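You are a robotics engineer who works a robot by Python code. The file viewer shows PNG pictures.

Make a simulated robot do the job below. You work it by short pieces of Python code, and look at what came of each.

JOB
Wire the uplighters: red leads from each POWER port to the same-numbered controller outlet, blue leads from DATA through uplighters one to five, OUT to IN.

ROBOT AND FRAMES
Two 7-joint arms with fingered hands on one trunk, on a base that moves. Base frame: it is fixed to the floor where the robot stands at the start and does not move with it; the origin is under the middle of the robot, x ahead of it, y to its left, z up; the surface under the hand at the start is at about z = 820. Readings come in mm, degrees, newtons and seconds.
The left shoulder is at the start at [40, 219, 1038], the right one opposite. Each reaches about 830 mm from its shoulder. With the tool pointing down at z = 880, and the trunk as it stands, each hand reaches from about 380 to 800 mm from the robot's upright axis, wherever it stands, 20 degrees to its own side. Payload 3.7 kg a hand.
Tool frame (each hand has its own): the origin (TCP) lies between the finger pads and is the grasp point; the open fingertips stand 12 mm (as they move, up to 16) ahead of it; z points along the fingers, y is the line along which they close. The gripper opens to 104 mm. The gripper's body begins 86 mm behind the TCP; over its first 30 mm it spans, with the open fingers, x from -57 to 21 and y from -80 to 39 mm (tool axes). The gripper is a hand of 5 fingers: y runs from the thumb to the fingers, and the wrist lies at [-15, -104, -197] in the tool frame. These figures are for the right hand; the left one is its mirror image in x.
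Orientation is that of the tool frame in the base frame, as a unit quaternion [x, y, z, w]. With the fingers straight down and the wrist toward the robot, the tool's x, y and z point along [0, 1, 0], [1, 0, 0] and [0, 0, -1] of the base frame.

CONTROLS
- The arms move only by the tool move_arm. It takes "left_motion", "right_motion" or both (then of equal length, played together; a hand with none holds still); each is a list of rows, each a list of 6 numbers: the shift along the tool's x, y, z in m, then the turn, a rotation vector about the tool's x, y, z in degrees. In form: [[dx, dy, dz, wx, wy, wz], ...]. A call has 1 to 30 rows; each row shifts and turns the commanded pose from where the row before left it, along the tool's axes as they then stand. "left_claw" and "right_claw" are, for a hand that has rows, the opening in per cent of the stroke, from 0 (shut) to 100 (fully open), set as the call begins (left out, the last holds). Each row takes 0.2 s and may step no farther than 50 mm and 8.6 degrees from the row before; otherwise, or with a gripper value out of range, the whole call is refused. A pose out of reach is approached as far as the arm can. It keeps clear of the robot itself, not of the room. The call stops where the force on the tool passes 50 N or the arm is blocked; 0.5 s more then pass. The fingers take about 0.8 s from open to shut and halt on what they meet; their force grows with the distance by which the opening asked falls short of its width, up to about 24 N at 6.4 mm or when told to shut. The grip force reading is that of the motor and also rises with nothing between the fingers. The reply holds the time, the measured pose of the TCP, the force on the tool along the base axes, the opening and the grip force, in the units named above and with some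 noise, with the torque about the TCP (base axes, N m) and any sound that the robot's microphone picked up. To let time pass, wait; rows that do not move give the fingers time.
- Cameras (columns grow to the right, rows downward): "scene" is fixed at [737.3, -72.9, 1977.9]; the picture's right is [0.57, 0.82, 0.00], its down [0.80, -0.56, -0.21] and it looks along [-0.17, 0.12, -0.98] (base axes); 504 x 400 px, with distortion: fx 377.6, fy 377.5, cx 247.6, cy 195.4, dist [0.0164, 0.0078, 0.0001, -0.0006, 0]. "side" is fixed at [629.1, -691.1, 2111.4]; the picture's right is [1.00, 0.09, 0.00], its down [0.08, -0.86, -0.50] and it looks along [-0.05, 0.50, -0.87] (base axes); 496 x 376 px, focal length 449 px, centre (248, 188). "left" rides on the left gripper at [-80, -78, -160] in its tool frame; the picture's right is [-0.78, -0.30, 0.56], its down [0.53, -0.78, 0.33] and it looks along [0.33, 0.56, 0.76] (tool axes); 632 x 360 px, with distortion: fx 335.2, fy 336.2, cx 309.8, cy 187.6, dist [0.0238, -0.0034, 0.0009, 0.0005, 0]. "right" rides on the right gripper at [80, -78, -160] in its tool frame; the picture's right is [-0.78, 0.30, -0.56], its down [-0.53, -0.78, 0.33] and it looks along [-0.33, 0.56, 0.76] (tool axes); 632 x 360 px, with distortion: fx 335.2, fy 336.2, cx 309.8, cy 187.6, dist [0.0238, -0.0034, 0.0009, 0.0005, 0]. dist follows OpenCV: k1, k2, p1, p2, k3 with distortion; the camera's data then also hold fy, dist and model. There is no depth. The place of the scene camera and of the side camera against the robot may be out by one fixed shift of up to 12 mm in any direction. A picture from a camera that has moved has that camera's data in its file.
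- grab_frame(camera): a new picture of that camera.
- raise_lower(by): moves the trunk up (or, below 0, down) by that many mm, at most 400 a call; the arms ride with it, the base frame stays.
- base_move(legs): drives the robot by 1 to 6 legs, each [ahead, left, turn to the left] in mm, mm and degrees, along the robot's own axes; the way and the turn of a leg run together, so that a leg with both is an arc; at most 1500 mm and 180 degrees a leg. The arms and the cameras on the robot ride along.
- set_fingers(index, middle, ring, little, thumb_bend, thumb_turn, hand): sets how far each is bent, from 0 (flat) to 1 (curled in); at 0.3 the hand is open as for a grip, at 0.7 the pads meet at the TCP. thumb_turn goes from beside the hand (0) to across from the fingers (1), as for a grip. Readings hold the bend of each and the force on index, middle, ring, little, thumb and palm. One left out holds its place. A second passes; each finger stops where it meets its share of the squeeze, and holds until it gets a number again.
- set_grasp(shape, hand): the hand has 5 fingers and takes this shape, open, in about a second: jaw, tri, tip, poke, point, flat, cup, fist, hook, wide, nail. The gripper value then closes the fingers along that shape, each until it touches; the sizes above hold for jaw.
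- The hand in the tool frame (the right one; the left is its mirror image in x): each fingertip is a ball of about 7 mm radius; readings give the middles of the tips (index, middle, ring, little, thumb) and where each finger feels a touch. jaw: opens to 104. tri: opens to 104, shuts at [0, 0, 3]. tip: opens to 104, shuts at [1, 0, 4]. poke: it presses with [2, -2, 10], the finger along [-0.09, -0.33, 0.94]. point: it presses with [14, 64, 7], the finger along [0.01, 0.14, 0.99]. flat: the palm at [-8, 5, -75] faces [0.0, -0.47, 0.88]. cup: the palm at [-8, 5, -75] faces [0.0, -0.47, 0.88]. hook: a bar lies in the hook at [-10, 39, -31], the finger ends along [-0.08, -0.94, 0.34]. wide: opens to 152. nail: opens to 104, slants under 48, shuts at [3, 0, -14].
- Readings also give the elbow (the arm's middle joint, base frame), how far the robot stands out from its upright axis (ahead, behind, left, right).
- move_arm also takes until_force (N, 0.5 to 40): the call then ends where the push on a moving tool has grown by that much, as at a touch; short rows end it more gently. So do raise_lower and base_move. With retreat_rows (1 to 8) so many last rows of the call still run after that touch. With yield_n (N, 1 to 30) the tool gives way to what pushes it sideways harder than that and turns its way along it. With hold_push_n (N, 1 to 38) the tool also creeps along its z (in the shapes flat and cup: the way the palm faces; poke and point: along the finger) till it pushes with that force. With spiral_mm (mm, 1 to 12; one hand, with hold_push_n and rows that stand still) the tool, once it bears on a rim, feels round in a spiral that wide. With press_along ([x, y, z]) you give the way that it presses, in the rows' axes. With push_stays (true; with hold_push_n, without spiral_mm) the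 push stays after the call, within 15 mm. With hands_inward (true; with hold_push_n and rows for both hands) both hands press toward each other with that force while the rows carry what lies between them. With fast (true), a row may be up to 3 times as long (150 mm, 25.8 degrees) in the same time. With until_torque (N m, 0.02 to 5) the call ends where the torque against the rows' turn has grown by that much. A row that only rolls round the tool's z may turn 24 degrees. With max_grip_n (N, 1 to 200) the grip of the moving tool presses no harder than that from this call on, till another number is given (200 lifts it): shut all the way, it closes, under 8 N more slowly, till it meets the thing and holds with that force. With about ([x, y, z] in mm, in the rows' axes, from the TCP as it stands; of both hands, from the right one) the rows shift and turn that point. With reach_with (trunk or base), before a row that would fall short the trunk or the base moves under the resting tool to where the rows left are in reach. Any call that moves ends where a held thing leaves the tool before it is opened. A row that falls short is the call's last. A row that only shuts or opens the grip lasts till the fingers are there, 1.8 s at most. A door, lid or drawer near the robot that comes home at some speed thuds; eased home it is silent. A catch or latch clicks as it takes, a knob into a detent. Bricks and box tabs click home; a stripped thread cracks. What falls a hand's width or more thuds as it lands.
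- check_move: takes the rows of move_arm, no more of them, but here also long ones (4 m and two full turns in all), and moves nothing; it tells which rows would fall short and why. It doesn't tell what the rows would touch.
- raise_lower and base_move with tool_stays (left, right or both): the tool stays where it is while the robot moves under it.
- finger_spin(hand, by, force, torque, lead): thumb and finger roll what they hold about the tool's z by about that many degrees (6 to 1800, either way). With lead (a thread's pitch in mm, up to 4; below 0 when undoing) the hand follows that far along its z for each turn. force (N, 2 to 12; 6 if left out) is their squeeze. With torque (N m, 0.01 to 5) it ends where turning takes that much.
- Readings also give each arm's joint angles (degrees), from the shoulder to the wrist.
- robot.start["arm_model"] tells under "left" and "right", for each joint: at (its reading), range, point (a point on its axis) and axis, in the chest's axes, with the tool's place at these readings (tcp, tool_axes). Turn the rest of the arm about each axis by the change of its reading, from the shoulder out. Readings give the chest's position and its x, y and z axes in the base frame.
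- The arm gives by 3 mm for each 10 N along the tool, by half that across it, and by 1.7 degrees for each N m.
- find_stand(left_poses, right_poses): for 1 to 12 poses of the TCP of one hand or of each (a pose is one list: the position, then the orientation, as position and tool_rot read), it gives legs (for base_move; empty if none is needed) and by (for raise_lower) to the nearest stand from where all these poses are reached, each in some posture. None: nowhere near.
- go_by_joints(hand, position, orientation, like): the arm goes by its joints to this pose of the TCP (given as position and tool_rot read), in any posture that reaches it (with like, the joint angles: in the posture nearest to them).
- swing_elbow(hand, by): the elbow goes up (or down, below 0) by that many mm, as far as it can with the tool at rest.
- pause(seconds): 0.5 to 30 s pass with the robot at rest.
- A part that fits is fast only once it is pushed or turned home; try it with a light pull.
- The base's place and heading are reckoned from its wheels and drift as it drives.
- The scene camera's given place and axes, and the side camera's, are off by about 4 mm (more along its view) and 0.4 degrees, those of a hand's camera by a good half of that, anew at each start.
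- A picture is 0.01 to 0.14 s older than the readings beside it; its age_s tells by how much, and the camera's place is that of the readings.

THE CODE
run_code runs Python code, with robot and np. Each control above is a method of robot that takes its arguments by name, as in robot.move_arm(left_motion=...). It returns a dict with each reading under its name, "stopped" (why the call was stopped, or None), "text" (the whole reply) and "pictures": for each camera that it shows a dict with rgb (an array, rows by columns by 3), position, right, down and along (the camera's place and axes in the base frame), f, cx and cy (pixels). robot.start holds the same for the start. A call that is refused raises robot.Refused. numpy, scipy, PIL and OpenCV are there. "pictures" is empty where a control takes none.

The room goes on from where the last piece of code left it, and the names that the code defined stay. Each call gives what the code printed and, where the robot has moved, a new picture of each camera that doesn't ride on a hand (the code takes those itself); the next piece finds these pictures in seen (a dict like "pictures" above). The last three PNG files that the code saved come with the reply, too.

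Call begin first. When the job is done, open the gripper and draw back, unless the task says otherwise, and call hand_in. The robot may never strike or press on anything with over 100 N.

Request:
begin()

```text
The code runs in /workdir/runs/start0.
time: 0.0
left_position: [428.8, 345.0, 1158.1]
left_tool_rot: [0.707, 0.707, -0.001, 0.0]
left_contact_force: [-0.3, -1.2, -0.6]
left_torque: [0.01, -0.03, 0.0]
left_gripper_width: 103.7
left_grip_force: 0.2
left_shape: jaw
left_bend: [0.3, 0.3, 0.3, 0.3, 0.3, 0.97]
left_finger forces: [0.0, 0.0, 0.0, 0.0, 0.0, 0.1]
left_fingertips: [[-5.8, 57.3, 2.8], [11.5, 58.6, 4.1], [28.1, 60.0, 0.3], [43.6, 56.3, -19.2], [-0.1, -59.0, 2.3]]
left_joint angles: [111.7, 57.6, -51.9, 93.1, 82.5, -115.3, 31.1]
left_elbow: [203.2, 478.9, 1118.5]
right_position: [523.5, -35.9, 1109.3]
right_tool_rot: [0.707, 0.707, -0.001, 0.0]
right_contact_force: [0.8, 0.0, -0.2]
right_torque: [-0.01, 0.04, -0.01]
right_gripper_width: 103.5
right_grip_force: 0.2
right_shape: jaw
right_bend: [0.3, 0.3, 0.3, 0.3, 0.3, 0.97]
right_finger forces: [0.0, 0.1, 0.1, 0.0, 0.0, 0.0]
right_fingertips: [[6.0, 58.2, 3.2], [-11.0, 59.3, 4.1], [-27.7, 59.1, -0.7], [-43.2, 57.1, -20.0], [-0.1, -58.9, 2.6]]
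right_joint angles: [110.4, 15.3, -66.3, 80.2, -109.7, 105.3, -121.2]
right_elbow: [329.8, -286.7, 1154.3]
trunk travel left (down, up): [-275.0, 196.0]
robot x, y, heading: [-0.9, -0.0, 0.2]
stands out: [599.0, 409.0, 555.0, 359.0]
chest position: [2.0, 1.8, 1038.7]
chest axes: [[1.0, 0.0, -0.0017], [0.0, 1.0, -0.0014], [0.0017, 0.0014, 1.0]]
at 0 s; pictures: scene, side
```

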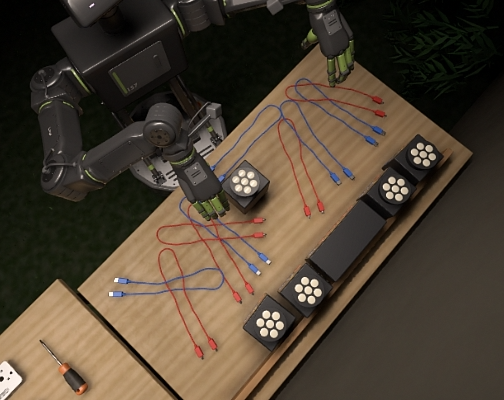

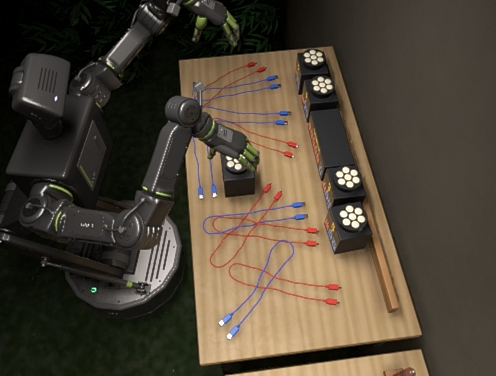

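```python
from PIL import Image
import cv2, json
print(robot.start.keys())
print(robot.start['arm_model'])
def save(p,name,s=2):
    im=Image.fromarray(p['rgb'] if isinstance(p,dict) else p)
    im=im.resize((int(im.width*s),int(im.height*s)),Image.LANCZOS); im.save(name)
P=robot.start['pictures']
for k in P: print(k,{a:b for a,b in P[k].items() if a!='rgb'})
save(P['scene'],'scene.png',3); save(P['side'],'side.png',3)
l=robot.grab_frame(camera='left'); r=robot.grab_frame(camera='right')
print(l.keys()); print(l['text'])
print({a:b for a,b in l['pictures']['left'].items() if a!='rgb'})
save(np.vstack([l['pictures']['left']['rgb'],r['pictures']['right']['rgb']]),'hands.png',2)
```

```text
dict_keys(['stopped', 'text', 'time', 'left_position', 'left_tool_rot', 'left_contact_force', 'left_torque', 'left_gripper_width', 'left_grip_force', 'left_shape', 'left_bend', 'left_finger forces', 'left_fingertips', 'left_joint angles', 'left_elbow', 'right_position', 'right_tool_rot', 'right_contact_force', 'right_torque', 'right_gripper_width', 'right_grip_force', 'right_shape', 'right_bend', 'right_finger forces', 'right_fingertips', 'right_joint angles', 'right_elbow', 'trunk travel left (down, up)', 'robot x, y, heading', 'stands out', 'chest position', 'chest axes', 'pictures', 'arm_model'])
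{'left': {'at': [111.7, 57.61, -51.89, 93.07, 82.47, -115.26, 31.06], 'range': [[-66.0, 170.0], [-23.0, 147.0], [-147.0, 147.0], [2.0, 144.0], [-164.0, 164.0], [-115.0, 115.0], [-172.0, 172.0]], 'point': [[38.3, 149.1, 0.9], [38.3, 217.6, 1.0], [85.6, 298.0, 20.0], [203.8, 477.0, 80.8], [248.0, 449.6, 161.3], [319.8, 356.6, 322.1], [352.9, 356.6, 278.2]], 'axis': [[0.0, -1.0, -0.0014], [-0.3713, -0.0013, 0.9285], [-0.4974, -0.8441, -0.2001], [0.776, -0.3298, -0.5376], [-0.3606, 0.4672, -0.8072], [-0.4113, -0.8565, -0.312], [-0.6032, -0.0009, 0.7976]], 'slides': [False, False, False, False, False, False, False], 'tcp': [424.5, 341.8, 125.0], 'tool_axes': [[-0.0003, 1.0, 0.0009], [1.0, 0.0003, 0.0017], [0.0017, 0.0009, -1.0]]}, 'right': {'at': [110.38, 15.33, -66.34, 80.17, -109.73, 105.25, -121.18], 'range': [[-66.0, 170.0], [-23.0, 147.0], [-147.0, 147.0], [2.0, 144.0], [-164.0, 164.0], [-115.0, 115.0], [-172.0, 172.0]], 'point': [[38.3, -152.1, 0.4], [38.3, -220.6, 0.3], [124.3, -245.8, 32.4], [326.6, -287.0, 116.5], [366.5, -218.0, 169.6], [414.2, -53.8, 271.7], [447.4, -53.7, 227.8]], 'axis': [[0.0, -1.0, -0.0014], [0.3498, 0.0014, -0.9368], [0.9035, -0.2649, 0.337], [-0.4198, -0.3883, 0.8204], [0.2395, 0.8245, 0.5127], [-0.6823, 0.5186, -0.5153], [0.6034, 0.0016, -0.7974]], 'slides': [False, False, False, False, False, False, False], 'tcp': [519.1, -38.4, 74.7], 'tool_axes': [[-0.0002, 1.0, 0.0019], [1.0, 0.0002, 0.002], [0.002, 0.0019, -1.0]]}}
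scene {'position': array([ 737.3,  -72.9, 1977.9]), 'right': array([0.5705, 0.8213, 0.    ]), 'down': array([ 0.8033, -0.5579, -0.2085]), 'along': array([-0.1712,  0.1189, -0.978 ]), 'f': 377.6, 'cx': 247.6, 'cy': 195.4, 'fy': 377.5, 'dist': array([ 0.0164,  0.0078,  0.0001, -0.0006,  0.    ]), 'model': 'radial', 'age_s': 0.108}
right {'position': array([ 445.6,   45.5, 1268.8]), 'right': array([ 0.2963, -0.7759,  0.5569]), 'down': array([-0.7771, -0.5348, -0.3317]), 'along': array([ 0.5552, -0.3345, -0.7615]), 'f': 335.2, 'cx': 309.8, 'cy': 187.6, 'fy': 336.2, 'dist': array([ 0.0238, -0.0034,  0.0009,  0.0005,  0.    ]), 'model': 'radial', 'age_s': 0.013}
left {'position': array([ 349.4,  265.6, 1320. ]), 'right': array([-0.297 , -0.7762, -0.5561]), 'down': array([-0.7764,  0.5353, -0.3325]), 'along': array([ 0.5557,  0.3331, -0.7617]), 'f': 335.2, 'cx': 309.8, 'cy': 187.6, 'fy': 336.2, 'dist': array([ 0.0238, -0.0034,  0.0009,  0.0005,  0.    ]), 'model': 'radial', 'age_s': 0.036}
side {'position': array([ 629.1, -691.1, 2111.4]), 'right': array([0.9956, 0.0939, 0.    ]), 'down': array([ 0.0814, -0.8624, -0.4996]), 'along': array([-0.0469,  0.4974, -0.8662]), 'f': 449.1, 'cx': 248.0, 'cy': 188.0, 'age_s': 0.106}
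dict_keys(['stopped', 'text', 'taken', 'pictures'])
taken
{'position': array([ 349.4,  265.6, 1320. ]), 'right': array([-0.297 , -0.7762, -0.5561]), 'down': array([-0.7764,  0.5353, -0.3325]), 'along': array([ 0.5557,  0.3331, -0.7617]), 'f': 335.2, 'cx': 309.8, 'cy': 187.6, 'fy': 336.2, 'dist': array([ 0.0238, -0.0034,  0.0009,  0.0005,  0.    ]), 'model': 'radial', 'age_s': 0.036}
at 0 s; pictures: scene.png, side.png, hands.png
```

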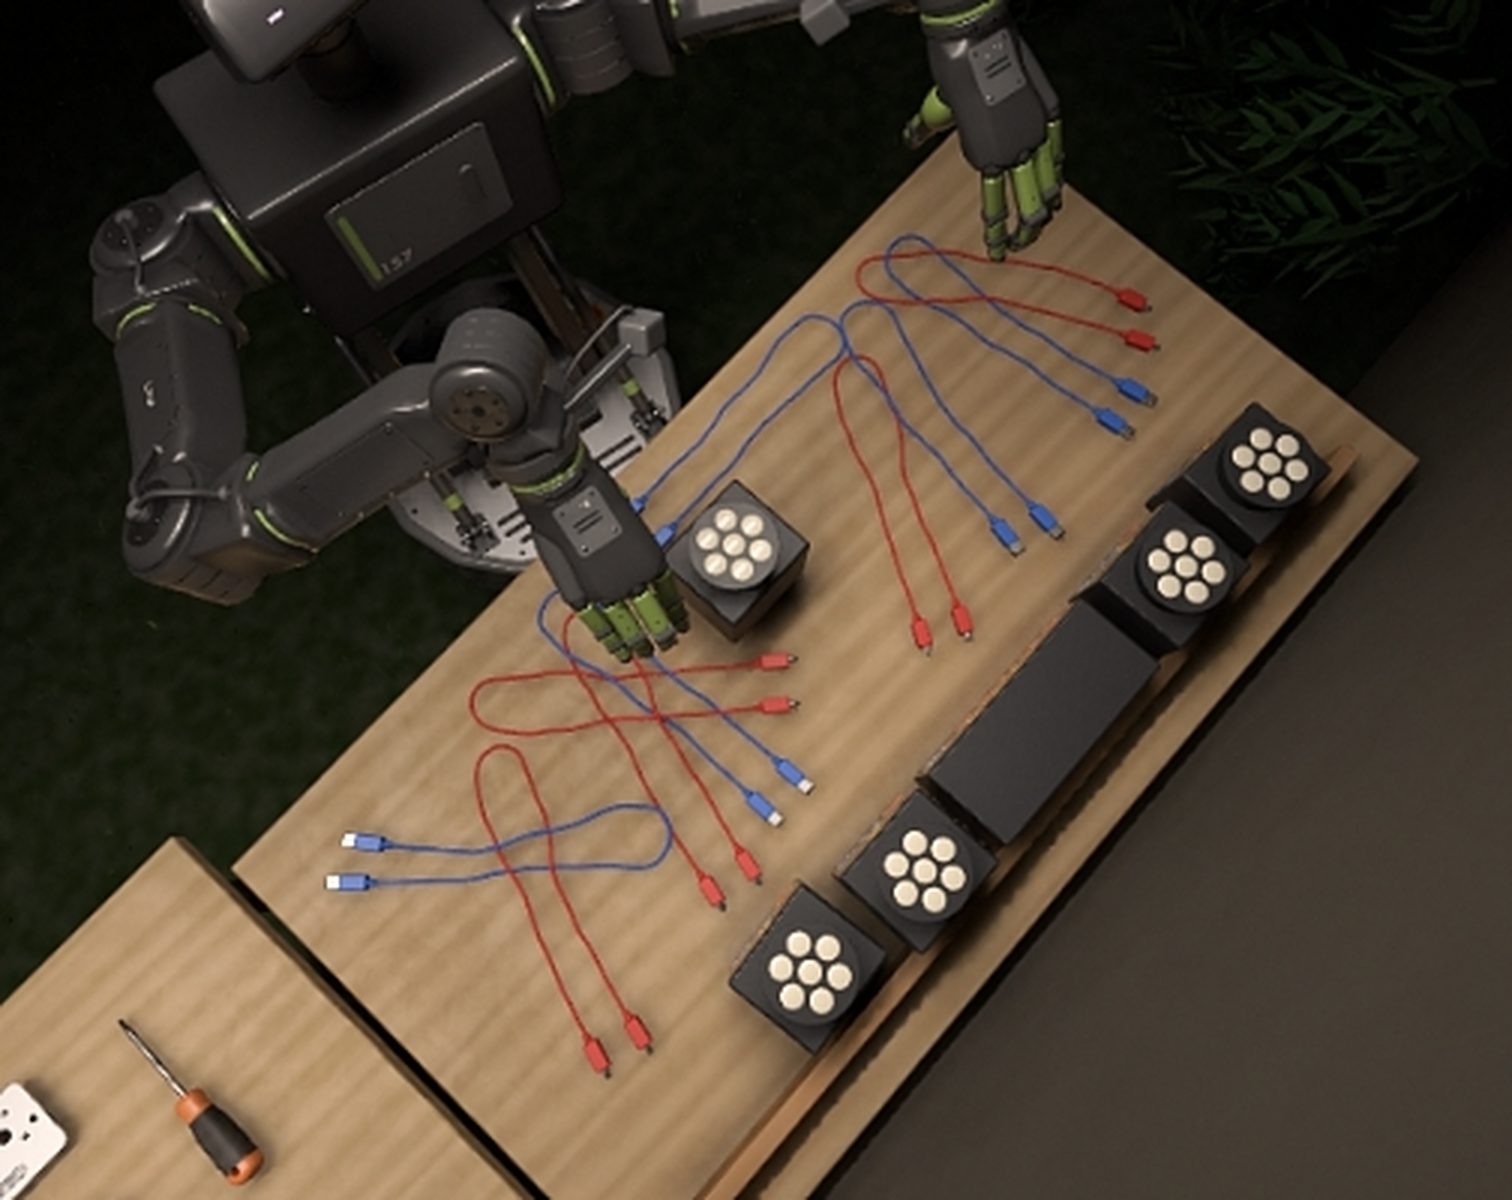

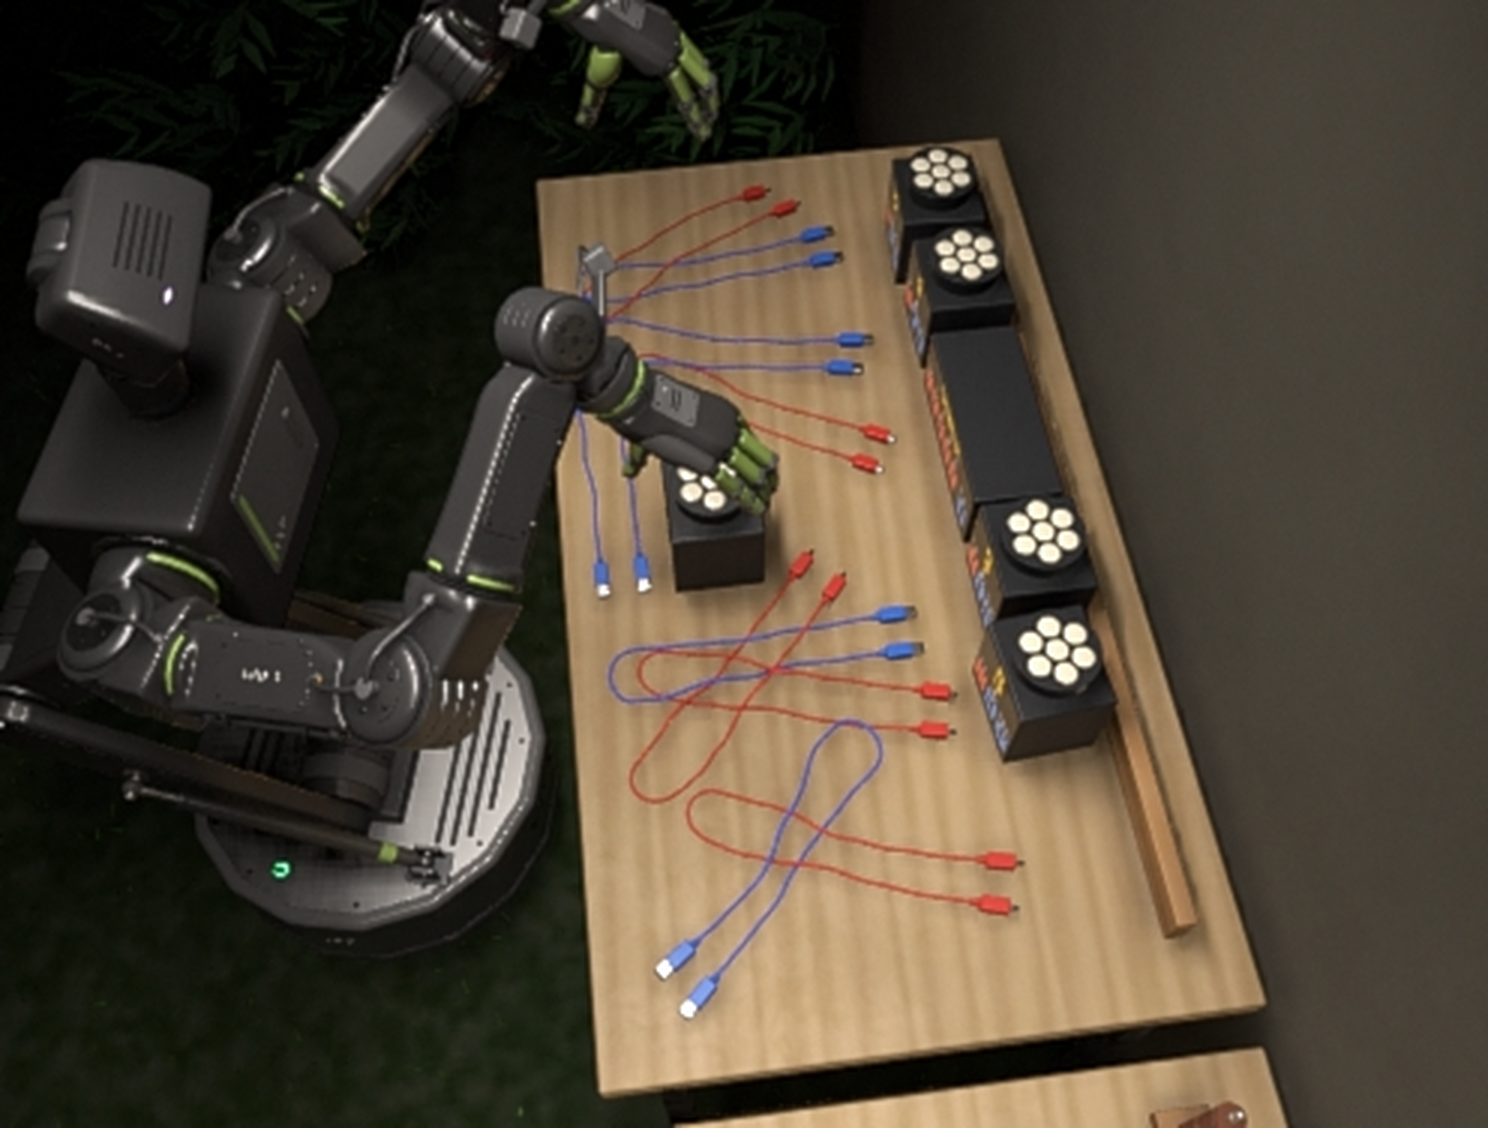

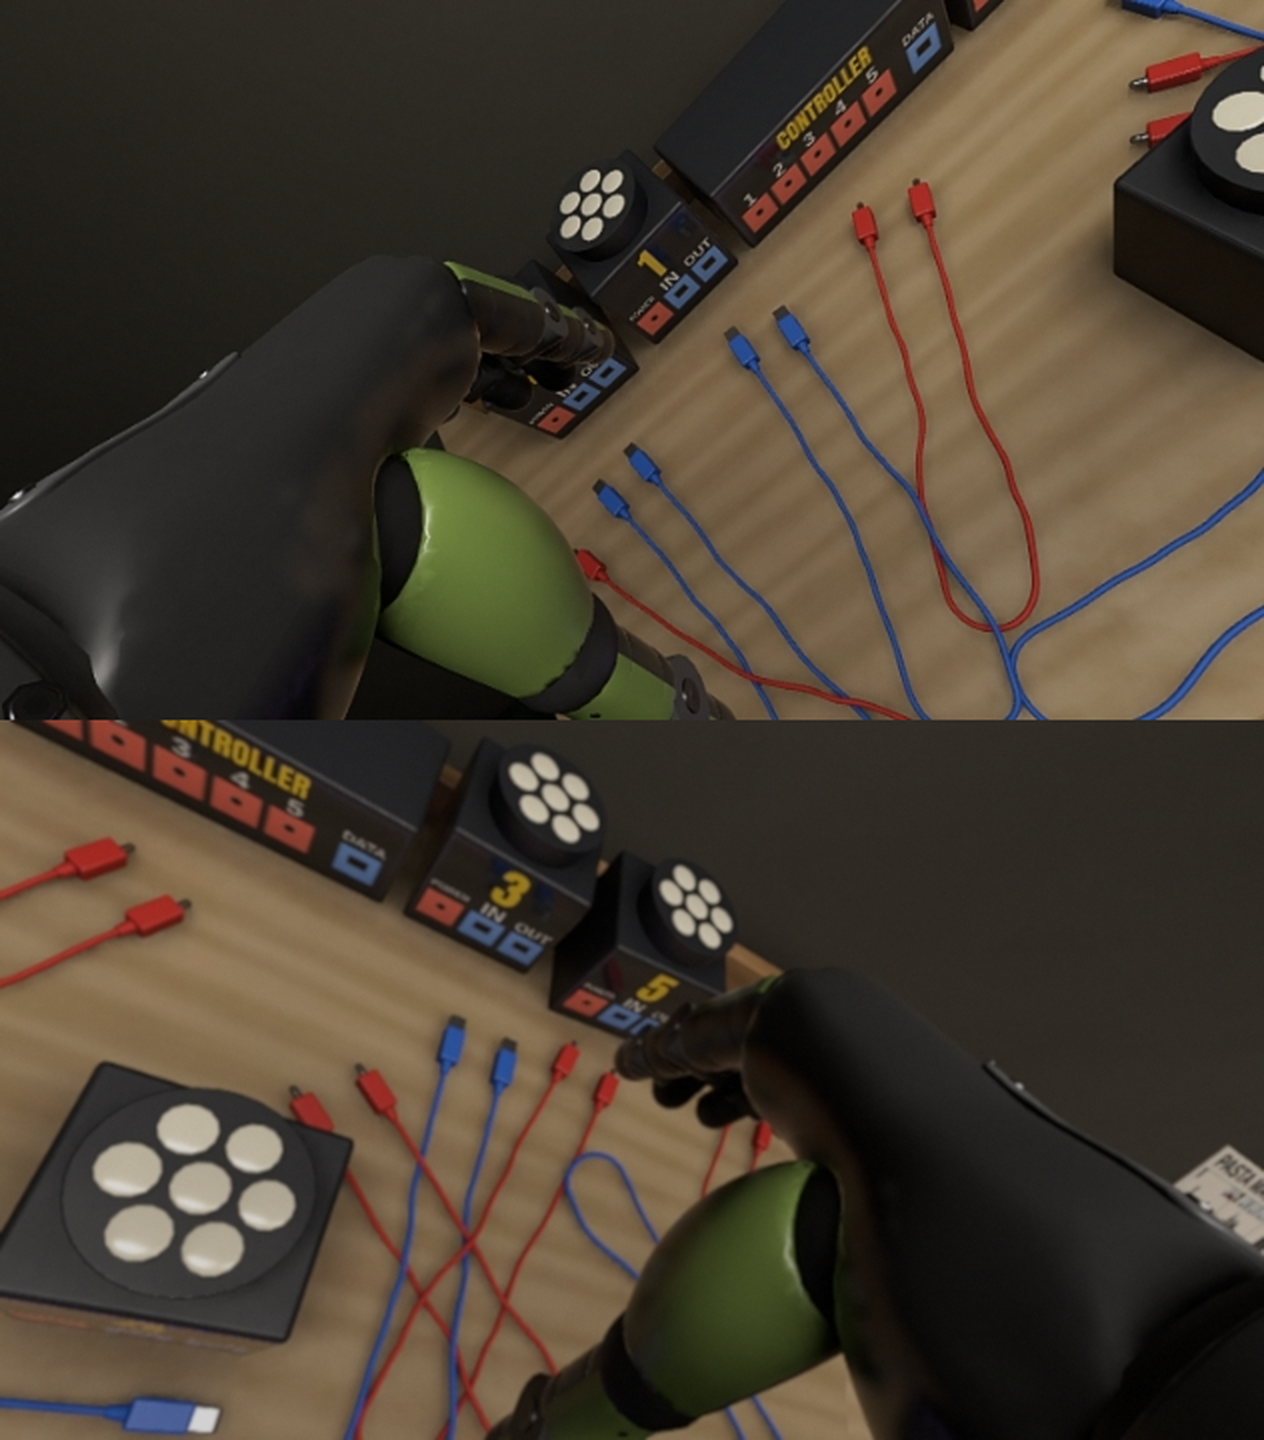

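```python
from scipy.spatial.transform import Rotation as Rot, Slerp
from PIL import ImageDraw
np.set_printoptions(precision=1,suppress=True,linewidth=160)
def Kd(p):
    K=np.array([[p['f'],0,p['cx']],[0,p.get('fy',p['f']),p['cy']],[0,0,1.]]); d=np.array(p.get('dist',np.zeros(5)),float); return K,d
def camR(p): return np.array([p['right'],p['down'],p['along']],float)
def ray(p,uv):
    K,d=Kd(p); n=cv2.undistortPoints(np.array(uv,float).reshape(-1,1,2),K,d).reshape(-1,2)
    v=np.c_[n,np.ones(len(n))]@camR(p); v/=np.linalg.norm(v,axis=1)[:,None]
    return v[0] if np.ndim(uv)==1 else v
def onplane(p,uv,val,ax=2):
    v=ray(p,uv); o=np.array(p['position']); t=(val-o[ax])/v[...,ax]; return o+v*np.expand_dims(t,-1)
def proj(p,X):
    X=np.array(X,float); K,d=Kd(p); c=(X.reshape(-1,3)-p['position'])@camR(p).T
    x=c[:,0]/c[:,2]; y=c[:,1]/c[:,2]; r2=x*x+y*y; k=1+d[0]*r2+d[1]*r2*r2
    xd=x*k+2*d[2]*x*y+d[3]*(r2+2*x*x); yd=y*k+d[2]*(r2+2*y*y)+2*d[3]*x*y
    uv=np.c_[K[0,0]*xd+K[0,2],K[1,1]*yd+K[1,2]]; uv[(c[:,2]<=0)|(r2>3)]=-1e4
    return uv.reshape(X.shape[:-1]+(2,))
def tri(obs):
    A=np.zeros((3,3)); b=np.zeros(3)
    for p,uv in obs:
        v=ray(p,uv); M=np.eye(3)-np.outer(v,v); A+=M; b+=M@p['position']
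    X=np.linalg.solve(A,b); return X,[np.round(proj(p,X)-uv,1) for p,uv in obs]
def rect(p,o,eu,ev,nu,nv,s):
    U,V=np.meshgrid(np.arange(int(nu*s))/s,np.arange(int(nv*s))/s)
    X=np.array(o,float)+U[...,None]*np.array(eu,float)+V[...,None]*np.array(ev,float)
    uv=proj(p,X).astype(np.float32); return cv2.remap(p['rgb'],uv[...,0],uv[...,1],cv2.INTER_CUBIC)
def top(p,x0,x1,y0,y1,z,s,grid=50):
    # up = +x, left = +y
    im=rect(p,[x1,y1,z],[0,-1,0],[-1,0,0],y1-y0,x1-x0,s); im=Image.fromarray(im); d=ImageDraw.Draw(im,'RGBA')
    if grid:
        for x in np.arange(np.ceil(x0/grid)*grid,x1,grid):
            d.line([(0,(x1-x)*s),(im.width,(x1-x)*s)],fill=(255,255,255,50)); d.text((2,(x1-x)*s),str(int(x)),fill=(255,255,0,255))
        for y in np.arange(np.ceil(y0/grid)*grid,y1,grid):
            d.line([((y1-y)*s,0),((y1-y)*s,im.height)],fill=(255,255,255,50)); d.text(((y1-y)*s+2,2),str(int(y)),fill=(255,255,0,255))
    return np.array(im)
def front(p,x,y0,y1,z0,z1,s,grid=10):
    im=rect(p,[x,y1,z1],[0,-1,0],[0,0,-1],y1-y0,z1-z0,s); im=Image.fromarray(im); d=ImageDraw.Draw(im,'RGBA')
    if grid:
        for z in np.arange(np.ceil(z0/grid)*grid,z1,grid):
            d.line([(0,(z1-z)*s),(im.width,(z1-z)*s)],fill=(255,255,255,40)); d.text((2,(z1-z)*s),str(int(z)),fill=(255,255,0,255))
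        for y in np.arange(np.ceil(y0/grid)*grid,y1,grid):
            d.line([((y1-y)*s,0),((y1-y)*s,im.height)],fill=(255,255,255,40)); d.text(((y1-y)*s+2,2),str(int(y)),fill=(255,255,0,255))
    return np.array(im)
S0=P['scene']; D0=P['side']; L0=l['pictures']['left']; R0=r['pictures']['right']
save(top(S0,250,1050,-750,700,824,1.1),'a.png',1); save(top(D0,250,1050,-750,700,824,1.1),'b.png',1)
print(tri([(S0,(596/3,1055/3)),(D0,(996/3,905/3))]))
print(tri([(S0,(1133/3,298/3)),(D0,(754/3,193/3))]))
print(tri([(S0,(921/3,633/3)),(D0,(866/3,463/3)),(L0,(921/2,200/2)),(R0,(156/2,(915-720)/2))]))
print(tri([(L0,(921/2,200/2)),(R0,(156/2,(915-720)/2))]))
print(tri([(L0,(924/2,48/2)),(R0,(357/2,(864-720)/2))]))
print(tri([(L0,(879/2,93/2)),(R0,(290/2,(830-720)/2))]))
```

```text
(array([ 833.1, -307.7,  829.7]), [array([0.3, 0.9]), array([-0.8, -0.2])])
(array([519. , 594. , 839.6]), [array([0.2, 0.6]), array([-0.5, -0.3])])
(array([681.8, 187.6, 830.2]), [array([-0.2,  0.4]), array([-1.4,  0.7]), array([-2.1,  0.6]), array([ 1.1, -2.5])])
(array([676.7, 185.4, 834.3]), [array([0.4, 0.4]), array([ 0.2, -0.6])])
(array([780.3, 117.1, 859.1]), [array([0.2, 0.2]), array([ 0.1, -0.2])])
(array([772.2, 161.4, 857. ]), [array([0.3, 0.3]), array([ 0.2, -0.4])])
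at 0 s; pictures: a.png, b.png
```

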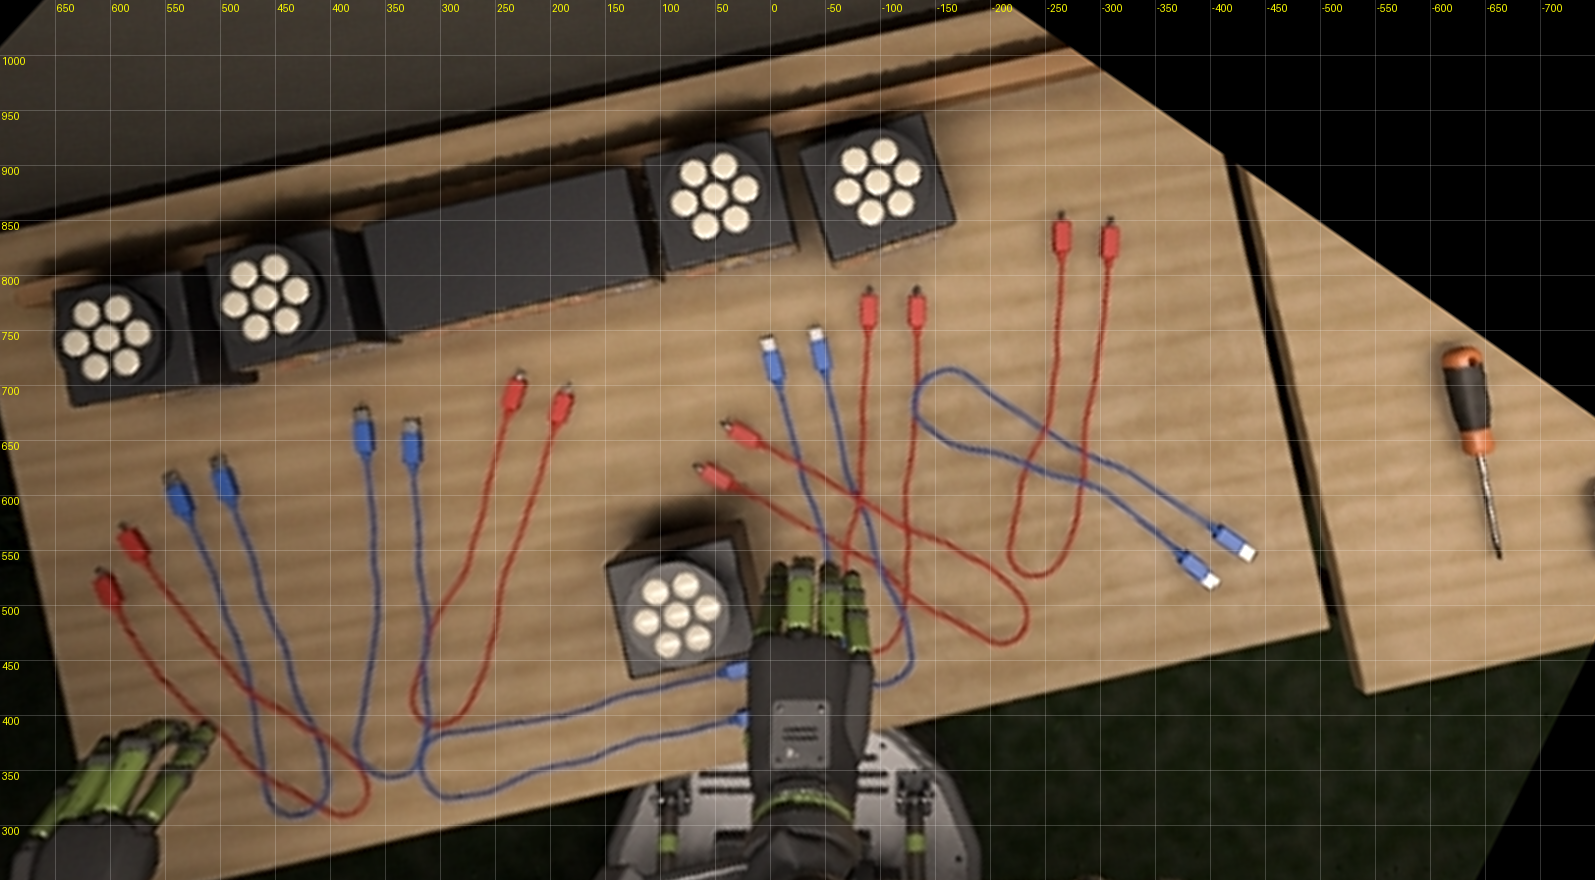

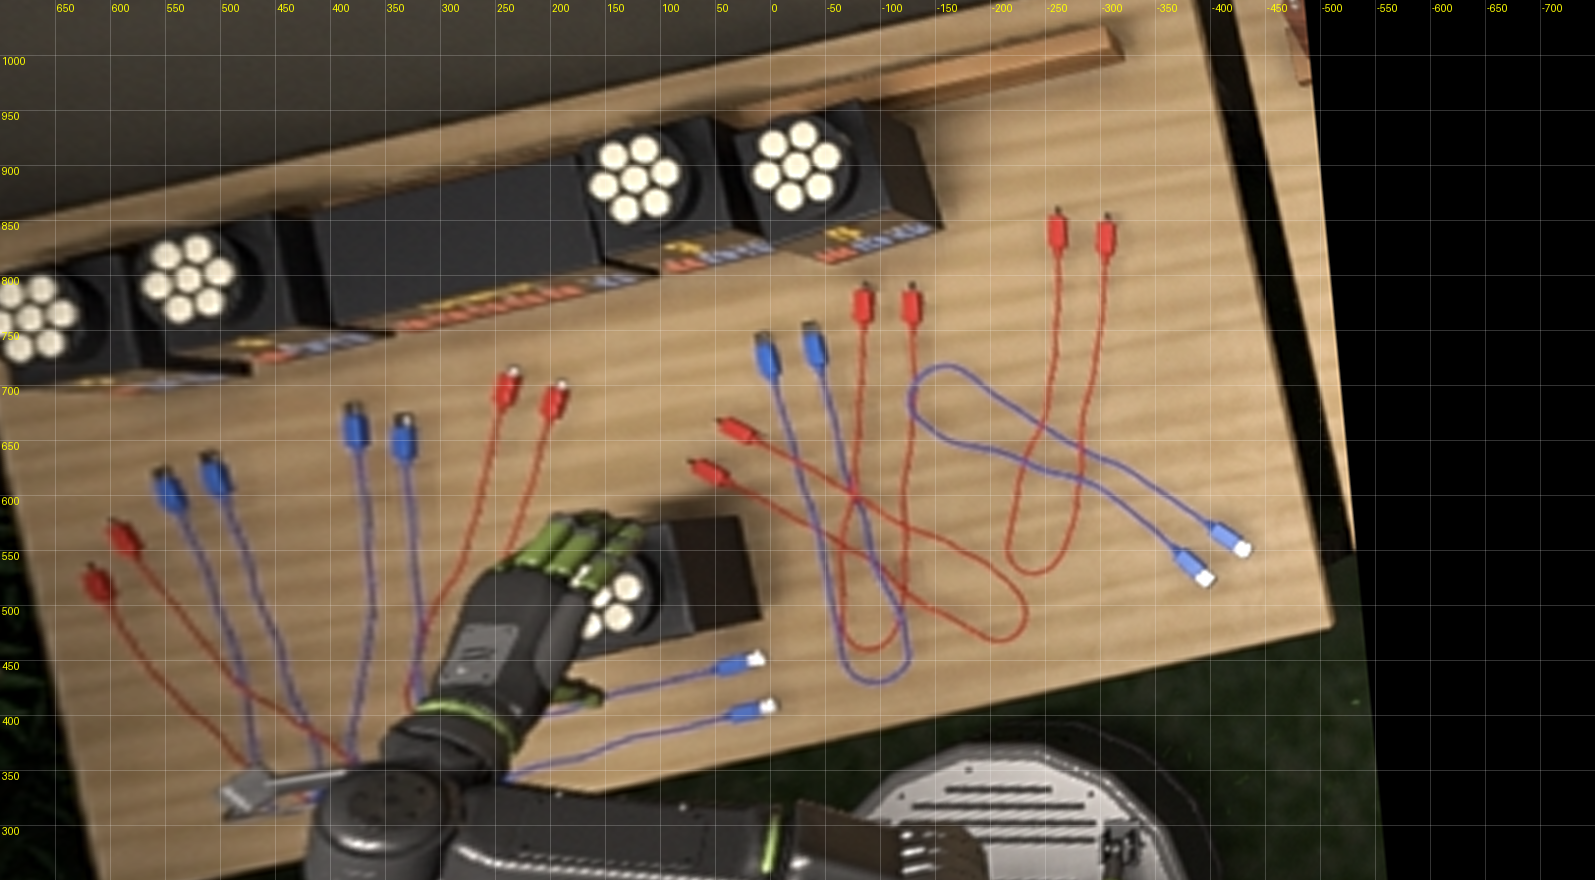

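```python
import time
ST=dict(robot.start)
def upd(r):
    for k,v in r.items():
        if k not in('pictures',): ST[k]=v
    return r
def pose(h): return np.array(ST[h+'_position'],float),Rot.from_quat(ST[h+'_tool_rot']).as_matrix()
def rows_between(p0,R0,p1,R1,step=40,astep=7,n=None):
    rv=Rot.from_matrix(R0.T@R1).as_rotvec(degrees=True)
    if n is None: n=int(max(1,np.ceil(np.linalg.norm(p1-p0)/step),np.ceil(np.linalg.norm(rv)/astep)))
    rows=[];R=R0.copy();dR=Rot.from_rotvec(rv/n,degrees=True).as_matrix()
    for i in range(n):
        rows.append([float(a) for a in list(R.T@(p1-p0)/n/1000)+list(rv/n)]); R=R@dR
    return rows
def brief(h,r=None):
    r=r or ST
    print(h,'t',r['time'],'p',r[h+'_position'],'F',r[h+'_contact_force'],'w',r[h+'_gripper_width'],'g',r[h+'_grip_force'],'ff',r[h+'_finger forces'],'stop:',r['stopped'])
def extra(r):
    keys=set(r.keys()); out=[]
    for ln in r['text'].split('\n'):
        k=ln.split(':')[0]
        if k not in robot.start: out.append(ln)
    return out
def cam(h): return robot.grab_frame(camera=h)['pictures'][h]
ims=[]
for sh in ['tip','nail','tri']:
    r=upd(robot.set_grasp(shape=sh,hand='right'))
    row=[]
    for c in [40,15]:
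        r=upd(robot.move_arm(right_motion=[[0]*6]*4,right_claw=c))
        print(sh,c,r['right_gripper_width'],r['right_fingertips'],r['right_bend'],extra(r),list(r['pictures'].keys()))
        row.append(cam('right')['rgb'])
    ims.append(np.hstack(row))
save(np.vstack(ims),'a.png',1.2)
print(r['text'])
```

```text
tip 40 41.9 [[-0.1, 28.2, 3.8], [-9.1, -4.0, -49.0], [-24.9, -6.8, -54.5], [-37.2, -8.0, -61.9], [0.2, -28.6, 3.8]] [0.53, 0.93, 0.95, 0.96, 0.53, 1.0] ['left_mean force: [-0.1, 0.39, -0.01]', 'right_mean force: [0.11, 0.01, 0.19]', "right joints allow a turn about the tool's z of: [70.0, -40.0]"] []
tip 15 14.1 [[0.2, 15.0, 4.0], [-8.6, -3.9, -46.9], [-24.9, -6.8, -54.5], [-36.0, -8.4, -61.6], [0.5, -16.2, 3.3]] [0.63, 0.93, 0.95, 0.96, 0.65, 1.0] ['left_mean force: [0.06, 0.12, 0.09]', 'right_mean force: [-0.09, -0.07, 0.16]', "right joints allow a turn about the tool's z of: [70.0, -40.0]"] []
nail 40 41.5 [[0.3, 28.9, -14.3], [-8.6, -3.9, -46.9], [-24.9, -6.8, -54.5], [-37.0, -8.8, -61.8], [1.0, -29.0, -15.2]] [0.63, 0.93, 0.95, 0.96, 0.42, 1.0] ['left_mean force: [0.1, -0.06, 0.02]', 'right_mean force: [-0.07, -0.06, -0.1]', "right joints allow a turn about the tool's z of: [70.0, -40.0]"] []
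nail 15 15.6 [[4.1, 15.5, -13.2], [-8.3, -3.7, -47.0], [-25.0, -7.1, -56.2], [-35.5, -8.3, -62.1], [2.5, -16.9, -15.1]] [0.73, 0.93, 0.95, 0.96, 0.5, 1.0] ['left_mean force: [0.06, -0.22, -0.04]', 'right_mean force: [-0.17, 0.0, -0.12]', "right joints allow a turn about the tool's z of: [70.0, -40.0]"] []
tri 40 40.1 [[9.1, 28.7, 3.9], [-8.9, 28.5, 4.2], [-25.4, -7.4, -54.1], [-37.2, -8.1, -60.9], [0.1, -28.1, 3.2]] [0.54, 0.54, 0.95, 0.96, 0.55, 1.0] ['left_mean force: [0.02, -0.2, 0.02]', 'right_mean force: [0.05, -0.02, -0.06]', "right joints allow a turn about the tool's z of: [70.0, -40.0]"] []
tri 15 16.3 [[8.0, 14.2, 3.9], [-8.3, 14.1, 4.3], [-24.9, -7.4, -56.9], [-36.6, -7.0, -62.7], [-0.2, -15.2, 3.0]] [0.64, 0.64, 0.95, 0.96, 0.64, 1.0] ['left_mean force: [-0.03, 0.0, -0.11]', 'right_mean force: [-0.05, 0.07, 0.08]', "right joints allow a turn about the tool's z of: [70.0, -40.0]"] []
time: 14.3
left_position: [428.8, 344.6, 1157.7]
left_tool_rot: [0.707, 0.707, -0.002, 0.001]
left_contact_force: [0.5, -0.3, 0.1]
left_mean force: [-0.03, 0.0, -0.11]
left_torque: [-0.02, 0.0, 0.0]
left_gripper_width: 103.7
left_grip_force: 0.0
left_shape: jaw
left_bend: [0.3, 0.3, 0.3, 0.3, 0.3, 0.97]
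left_finger forces: [0.0, 0.1, 0.0, 0.0, 0.1, 0.1]
left_fingertips: [[-5.8, 57.3, 2.8], [11.5, 58.6, 4.1], [28.1, 60.0, 0.3], [43.6, 56.3, -19.2], [-0.1, -59.0, 2.3]]
left_joint angles: [111.6, 57.6, -51.9, 93.1, 82.5, -115.3, 31.2]
left_elbow: [204.9, 479.2, 1116.2]
right_position: [521.7, -36.4, 1111.0]
right_tool_rot: [0.707, 0.707, -0.001, 0.0]
right_contact_force: [-0.7, 0.1, -0.1]
right_mean force: [-0.05, 0.07, 0.08]
right_torque: [0.02, 0.0, -0.03]
right_gripper_width: 16.3
right_grip_force: 0.1
right_shape: tri
right_bend: [0.64, 0.64, 0.95, 0.96, 0.64, 1.0]
right_finger forces: [0.0, 0.1, 0.1, 0.0, 0.1, 0.0]
right_fingertips: [[8.0, 14.2, 3.9], [-8.3, 14.1, 4.3], [-24.9, -7.4, -56.9], [-36.6, -7.0, -62.7], [-0.2, -15.2, 3.0]]
right_joint angles: [110.5, 15.5, -66.3, 80.4, -109.6, 105.5, -121.2]
right_elbow: [327.8, -286.4, 1153.0]
right joints allow a turn about the tool's z of: [70.0, -40.0]
trunk travel left (down, up): [-275.0, 196.0]
robot x, y, heading: [-0.9, -0.0, 0.2]
stands out: [576.0, 409.0, 555.0, 360.0]
chest position: [2.0, 1.8, 1038.7]
chest axes: [[1.0, 0.0, -0.0016], [0.0, 1.0, -0.0014], [0.0016, 0.0014, 1.0]]
at 14 s; pictures: scene, side, a.png
```

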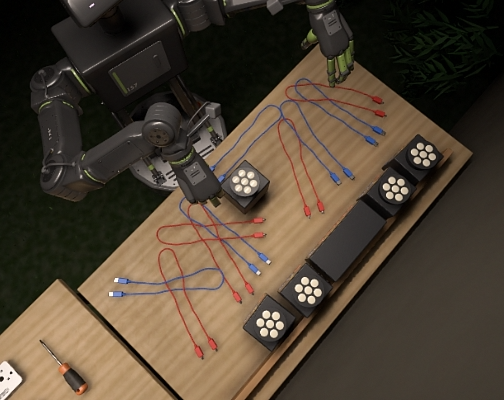

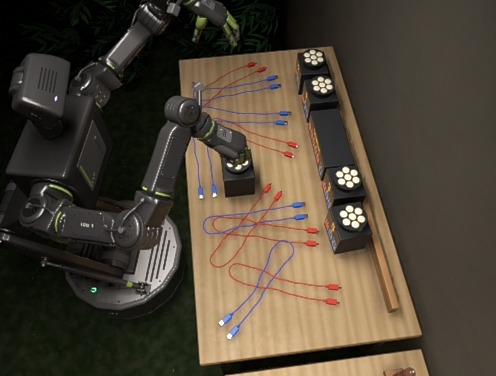

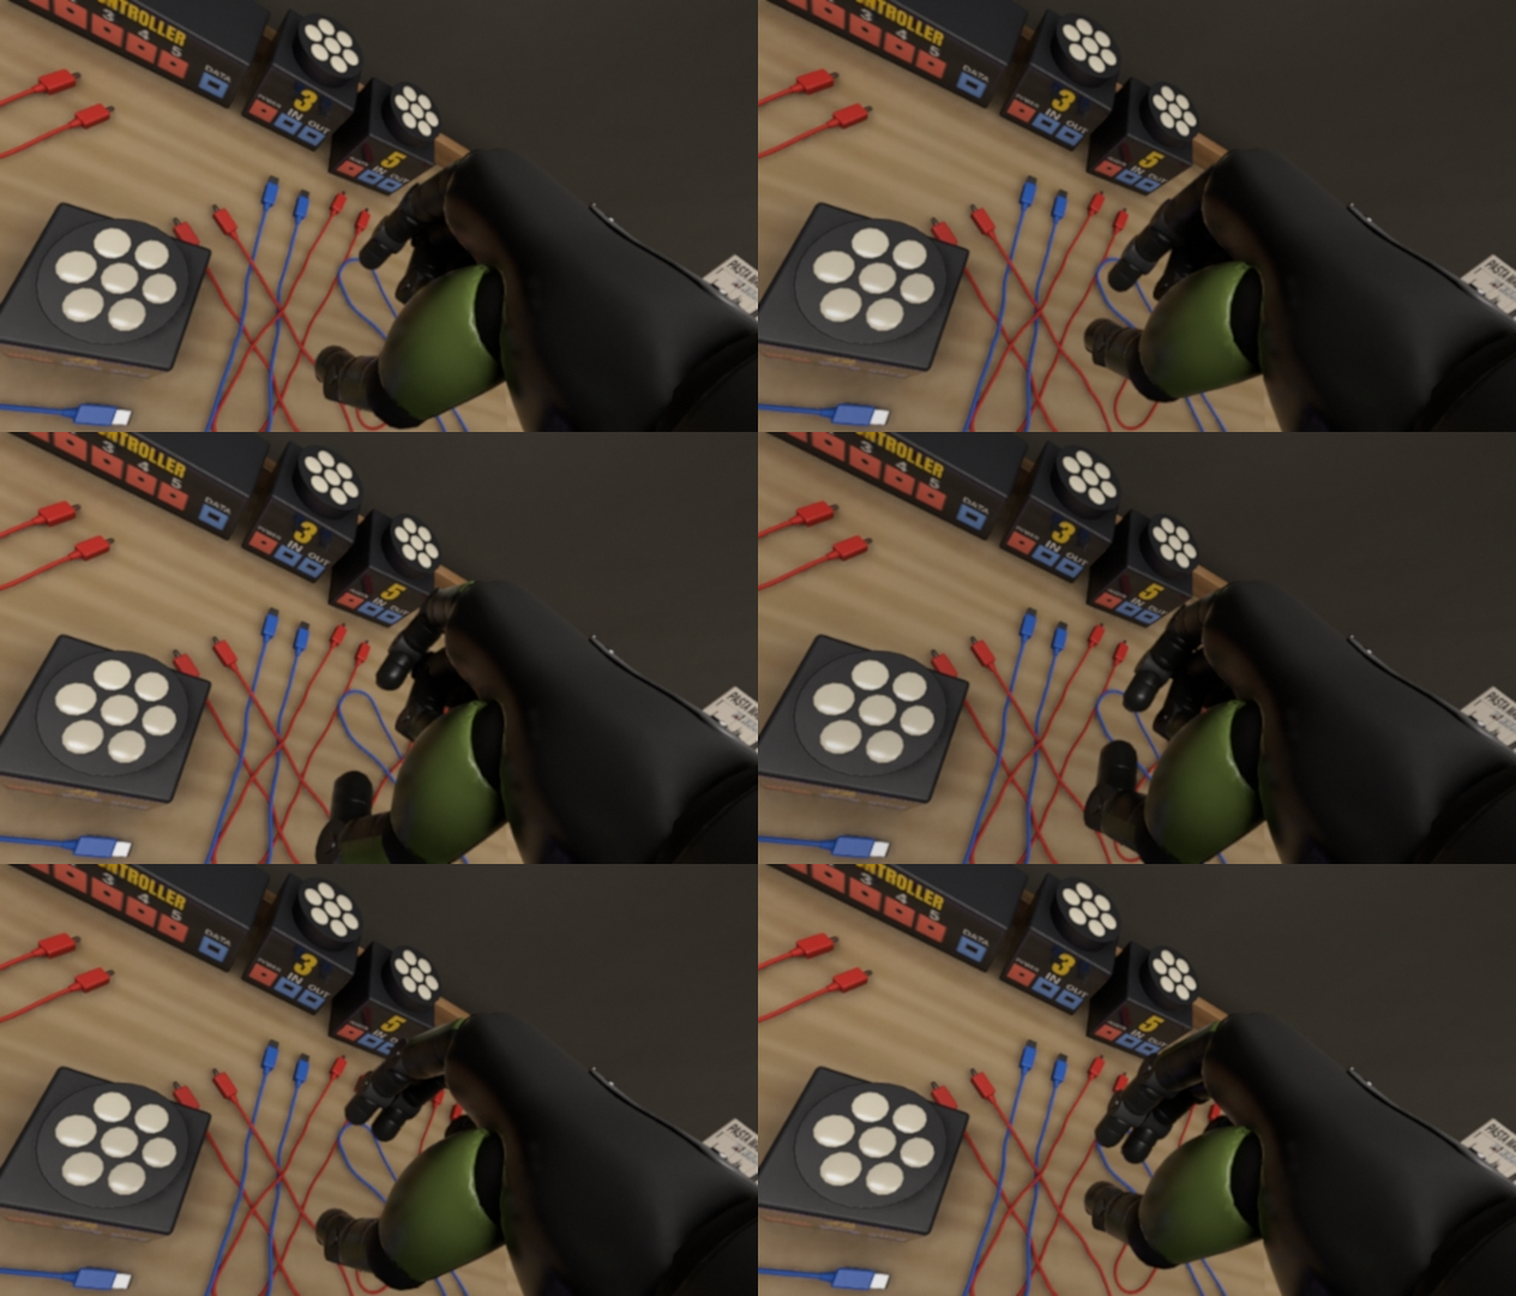

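```python
from scipy.optimize import least_squares
AM=robot.start['arm_model']
def fk(h,q,links=False):
    m=AM[h]; R=np.eye(3); t=np.zeros(3); pts=[]; axs=[]
    for i in range(7):
        a=np.array(m['axis'][i]); a=a/np.linalg.norm(a); c=np.array(m['point'][i])
        pts.append(R@c+t); axs.append(R@a)
        Ri=Rot.from_rotvec(a*np.radians(q[i]-m['at'][i])).as_matrix()
        t=t+R@(c-Ri@c); R=R@Ri
    p=R@np.array(m['tcp'])+t; Rt=R@np.array(m['tool_axes']).T
    return (p,Rt,np.array(pts),np.array(axs)) if links else (p,Rt)
def ik(h,p,R,q0,it=80,center=True):
    lo,hi=np.array(AM[h]['range']).T; q=np.array(q0,float); mid=(lo+hi)/2; half=(hi-lo)/2
    for k in range(it):
        pp,RR,pts,axs=fk(h,q,True)
        e=np.r_[(p-pp)/300,Rot.from_matrix(R@RR.T).as_rotvec()]
        J=np.vstack([np.cross(axs,pp-pts).T/300,axs.T])
        Ji=J.T@np.linalg.inv(J@J.T+1e-3*np.eye(6)); dq=Ji@e
        if center and k<it-10:
            g=-((q-mid)/half)**5*0.3; dq+=(np.eye(7)-np.linalg.pinv(J)@J)@g
        dq=np.degrees(dq); dq*=min(1,15/np.abs(dq).max()); q=np.clip(q+dq,lo,hi)
    pp,RR=fk(h,q); return q,np.linalg.norm(p-pp),np.degrees(np.linalg.norm(Rot.from_matrix(R@RR.T).as_rotvec())),np.minimum(q-lo,hi-q).min()
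def Rz(a): return Rot.from_euler('z',a,degrees=True).as_matrix()
def ori(h,psi,th,roll=0):
    a=Rz(psi)@[1,0,0]; u=np.array([0,0,1.]); t=np.radians(th)
    z=a*np.cos(t)-u*np.sin(t); x=a*np.sin(t)+u*np.cos(t)
    if h=='left': x=-x
    R=np.c_[x,np.cross(z,x),z]
    return Rot.from_rotvec(a*np.radians(roll)).as_matrix()@R
rng=np.random.default_rng(0)
def iks(h,p,R,n=12):
    lo,hi=np.array(AM[h]['range']).T; out=[]
    for i in range(n):
        q,e,ea,mg=ik(h,p,R,lo+(hi-lo)*rng.uniform(.15,.85,7))
        if e<1 and ea<.5 and not any(np.abs(q-o[0]).max()<25 for o in out): out.append((q,mg,fk(h,q,True)[2][3]))
    return sorted(out,key=lambda o:-o[1])
for th in (50,70):
  for p in [(660,-300,-250),(660,-200,-250),(550,-250,-250),(550,-100,-250),(400,-250,-250)]:
    print(th,p)
    for o in iks('right',np.array(p,float),ori('right',0,th),8)[:3]: print('    ',o[0],round(o[1]),o[2])
```

```text
50 (660, -300, -250)
     [  92.2   32.1 -115.    79.1 -136.4   79.8  -14.6] 28 [ 316.9 -373.6    2.9]
     [ 39.9 -10.    8.3  79.1 131.8  76.5 -87.5] 13 [ 254.5 -167.9 -226.7]
50 (660, -200, -250)
     [ 42.2  -5.6 -16.6  74.1 -39.9 -90.8 111.3] 17 [ 264.7 -183.5 -219.6]
     [ 40.7 -13.7  -5.2  74.1 129.3  84.5 -74.9] 9 [ 254.3 -143.4 -219.7]
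50 (550, -250, -250)
     [ 22.7  -6.1  -9.1 106.8 -45.4 -94.6  95.1] 17 [ 178.4 -183.3 -282.5]
     [ 22.1 -10.9  -5.3 106.8 131.   90.8 -88.4] 12 [ 174.1 -158.6 -280.3]
     [ 106.9   28.1 -134.3  106.8   52.8  -86.3 -168.5] 3 [ 316.4 -357.4   70.8]
50 (550, -100, -250)
     [ 100.5    5.9 -124.2   92.9 -116.7   95.4   14.3] 20 [ 352.2 -236.6   47.8]
     [  27.6  -16.1  -26.8   93.   -54.1 -103.6  110.8] 7 [ 194.6 -123.5 -258.9]
50 (400, -250, -250)
     [ 106.    32.6 -135.7  137.4 -129.6  104.1   33.2] 7 [ 306.3 -379.8   62.5]
     [ -1.3  -9.2 -14.3 137.4 -53.8 -97.8  87.4] 7 [  51.3 -164.6 -312.3]
     [ -1.6 -10.4 -13.7 137.4 125.8  96.8 -93.4] 7 [  49.8 -158.4 -311.2]
70 (660, -300, -250)
     [  92.4   25.1 -110.5   61.3 -119.3   84.5  -41.1] 31 [ 333.5 -338.2    6.1]
     [ 53.2  -4.7   2.9  61.3 -42.6 -93.3  87.1] 18 [ 303.7 -195.7 -172.9]
     [ 55.1 -14.   20.4  61.3 120.7  85.3 -99.5] 9 [ 303.1 -150.2 -160.8]
70 (660, -200, -250)
     [  92.3   11.7 -111.9   55.4 -114.8   88.6  -35.9] 26 [ 352.7 -266.9    6.2]
     [  55.8   -8.9  -11.1   55.4  -37.  -100.2  100.1] 14 [ 308.2 -167.4 -158.9]
     [  76.3   12.9  -76.4   55.4   32.8 -101.5  133. ] 14 [ 344.2 -272.3  -68.9]
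70 (550, -250, -250)
     [ 100.    31.4 -117.5   94.9 -115.3   93.9  -17.7] 21 [ 315.6 -370.7   40.1]
     [  34.6  -13.5   -0.4   94.9  -52.4 -105.1   77.3] 10 [ 230.5 -146.2 -241.6]
70 (550, -100, -250)
     [  38.6  -21.3  -17.5   80.9  -52.3 -114.3   96.8] 1 [ 236.5  -99.4 -216.6]
70 (400, -250, -250)
     [ 107.4   38.1 -125.6  129.2 -112.1  100.3    7.5] 15 [ 289.5 -403.6   66.9]
     [  12.6  -18.7   -6.5  129.2  -62.4 -110.2   63.9] 4 [ 123.8 -116.2 -287.5]
     [  12.6  -19.2   -6.2  129.2  117.3  109.8 -116.4] 4 [ 123.3 -113.8 -286.7]
at 14 s; pictures: none, as the robot has not moved
```

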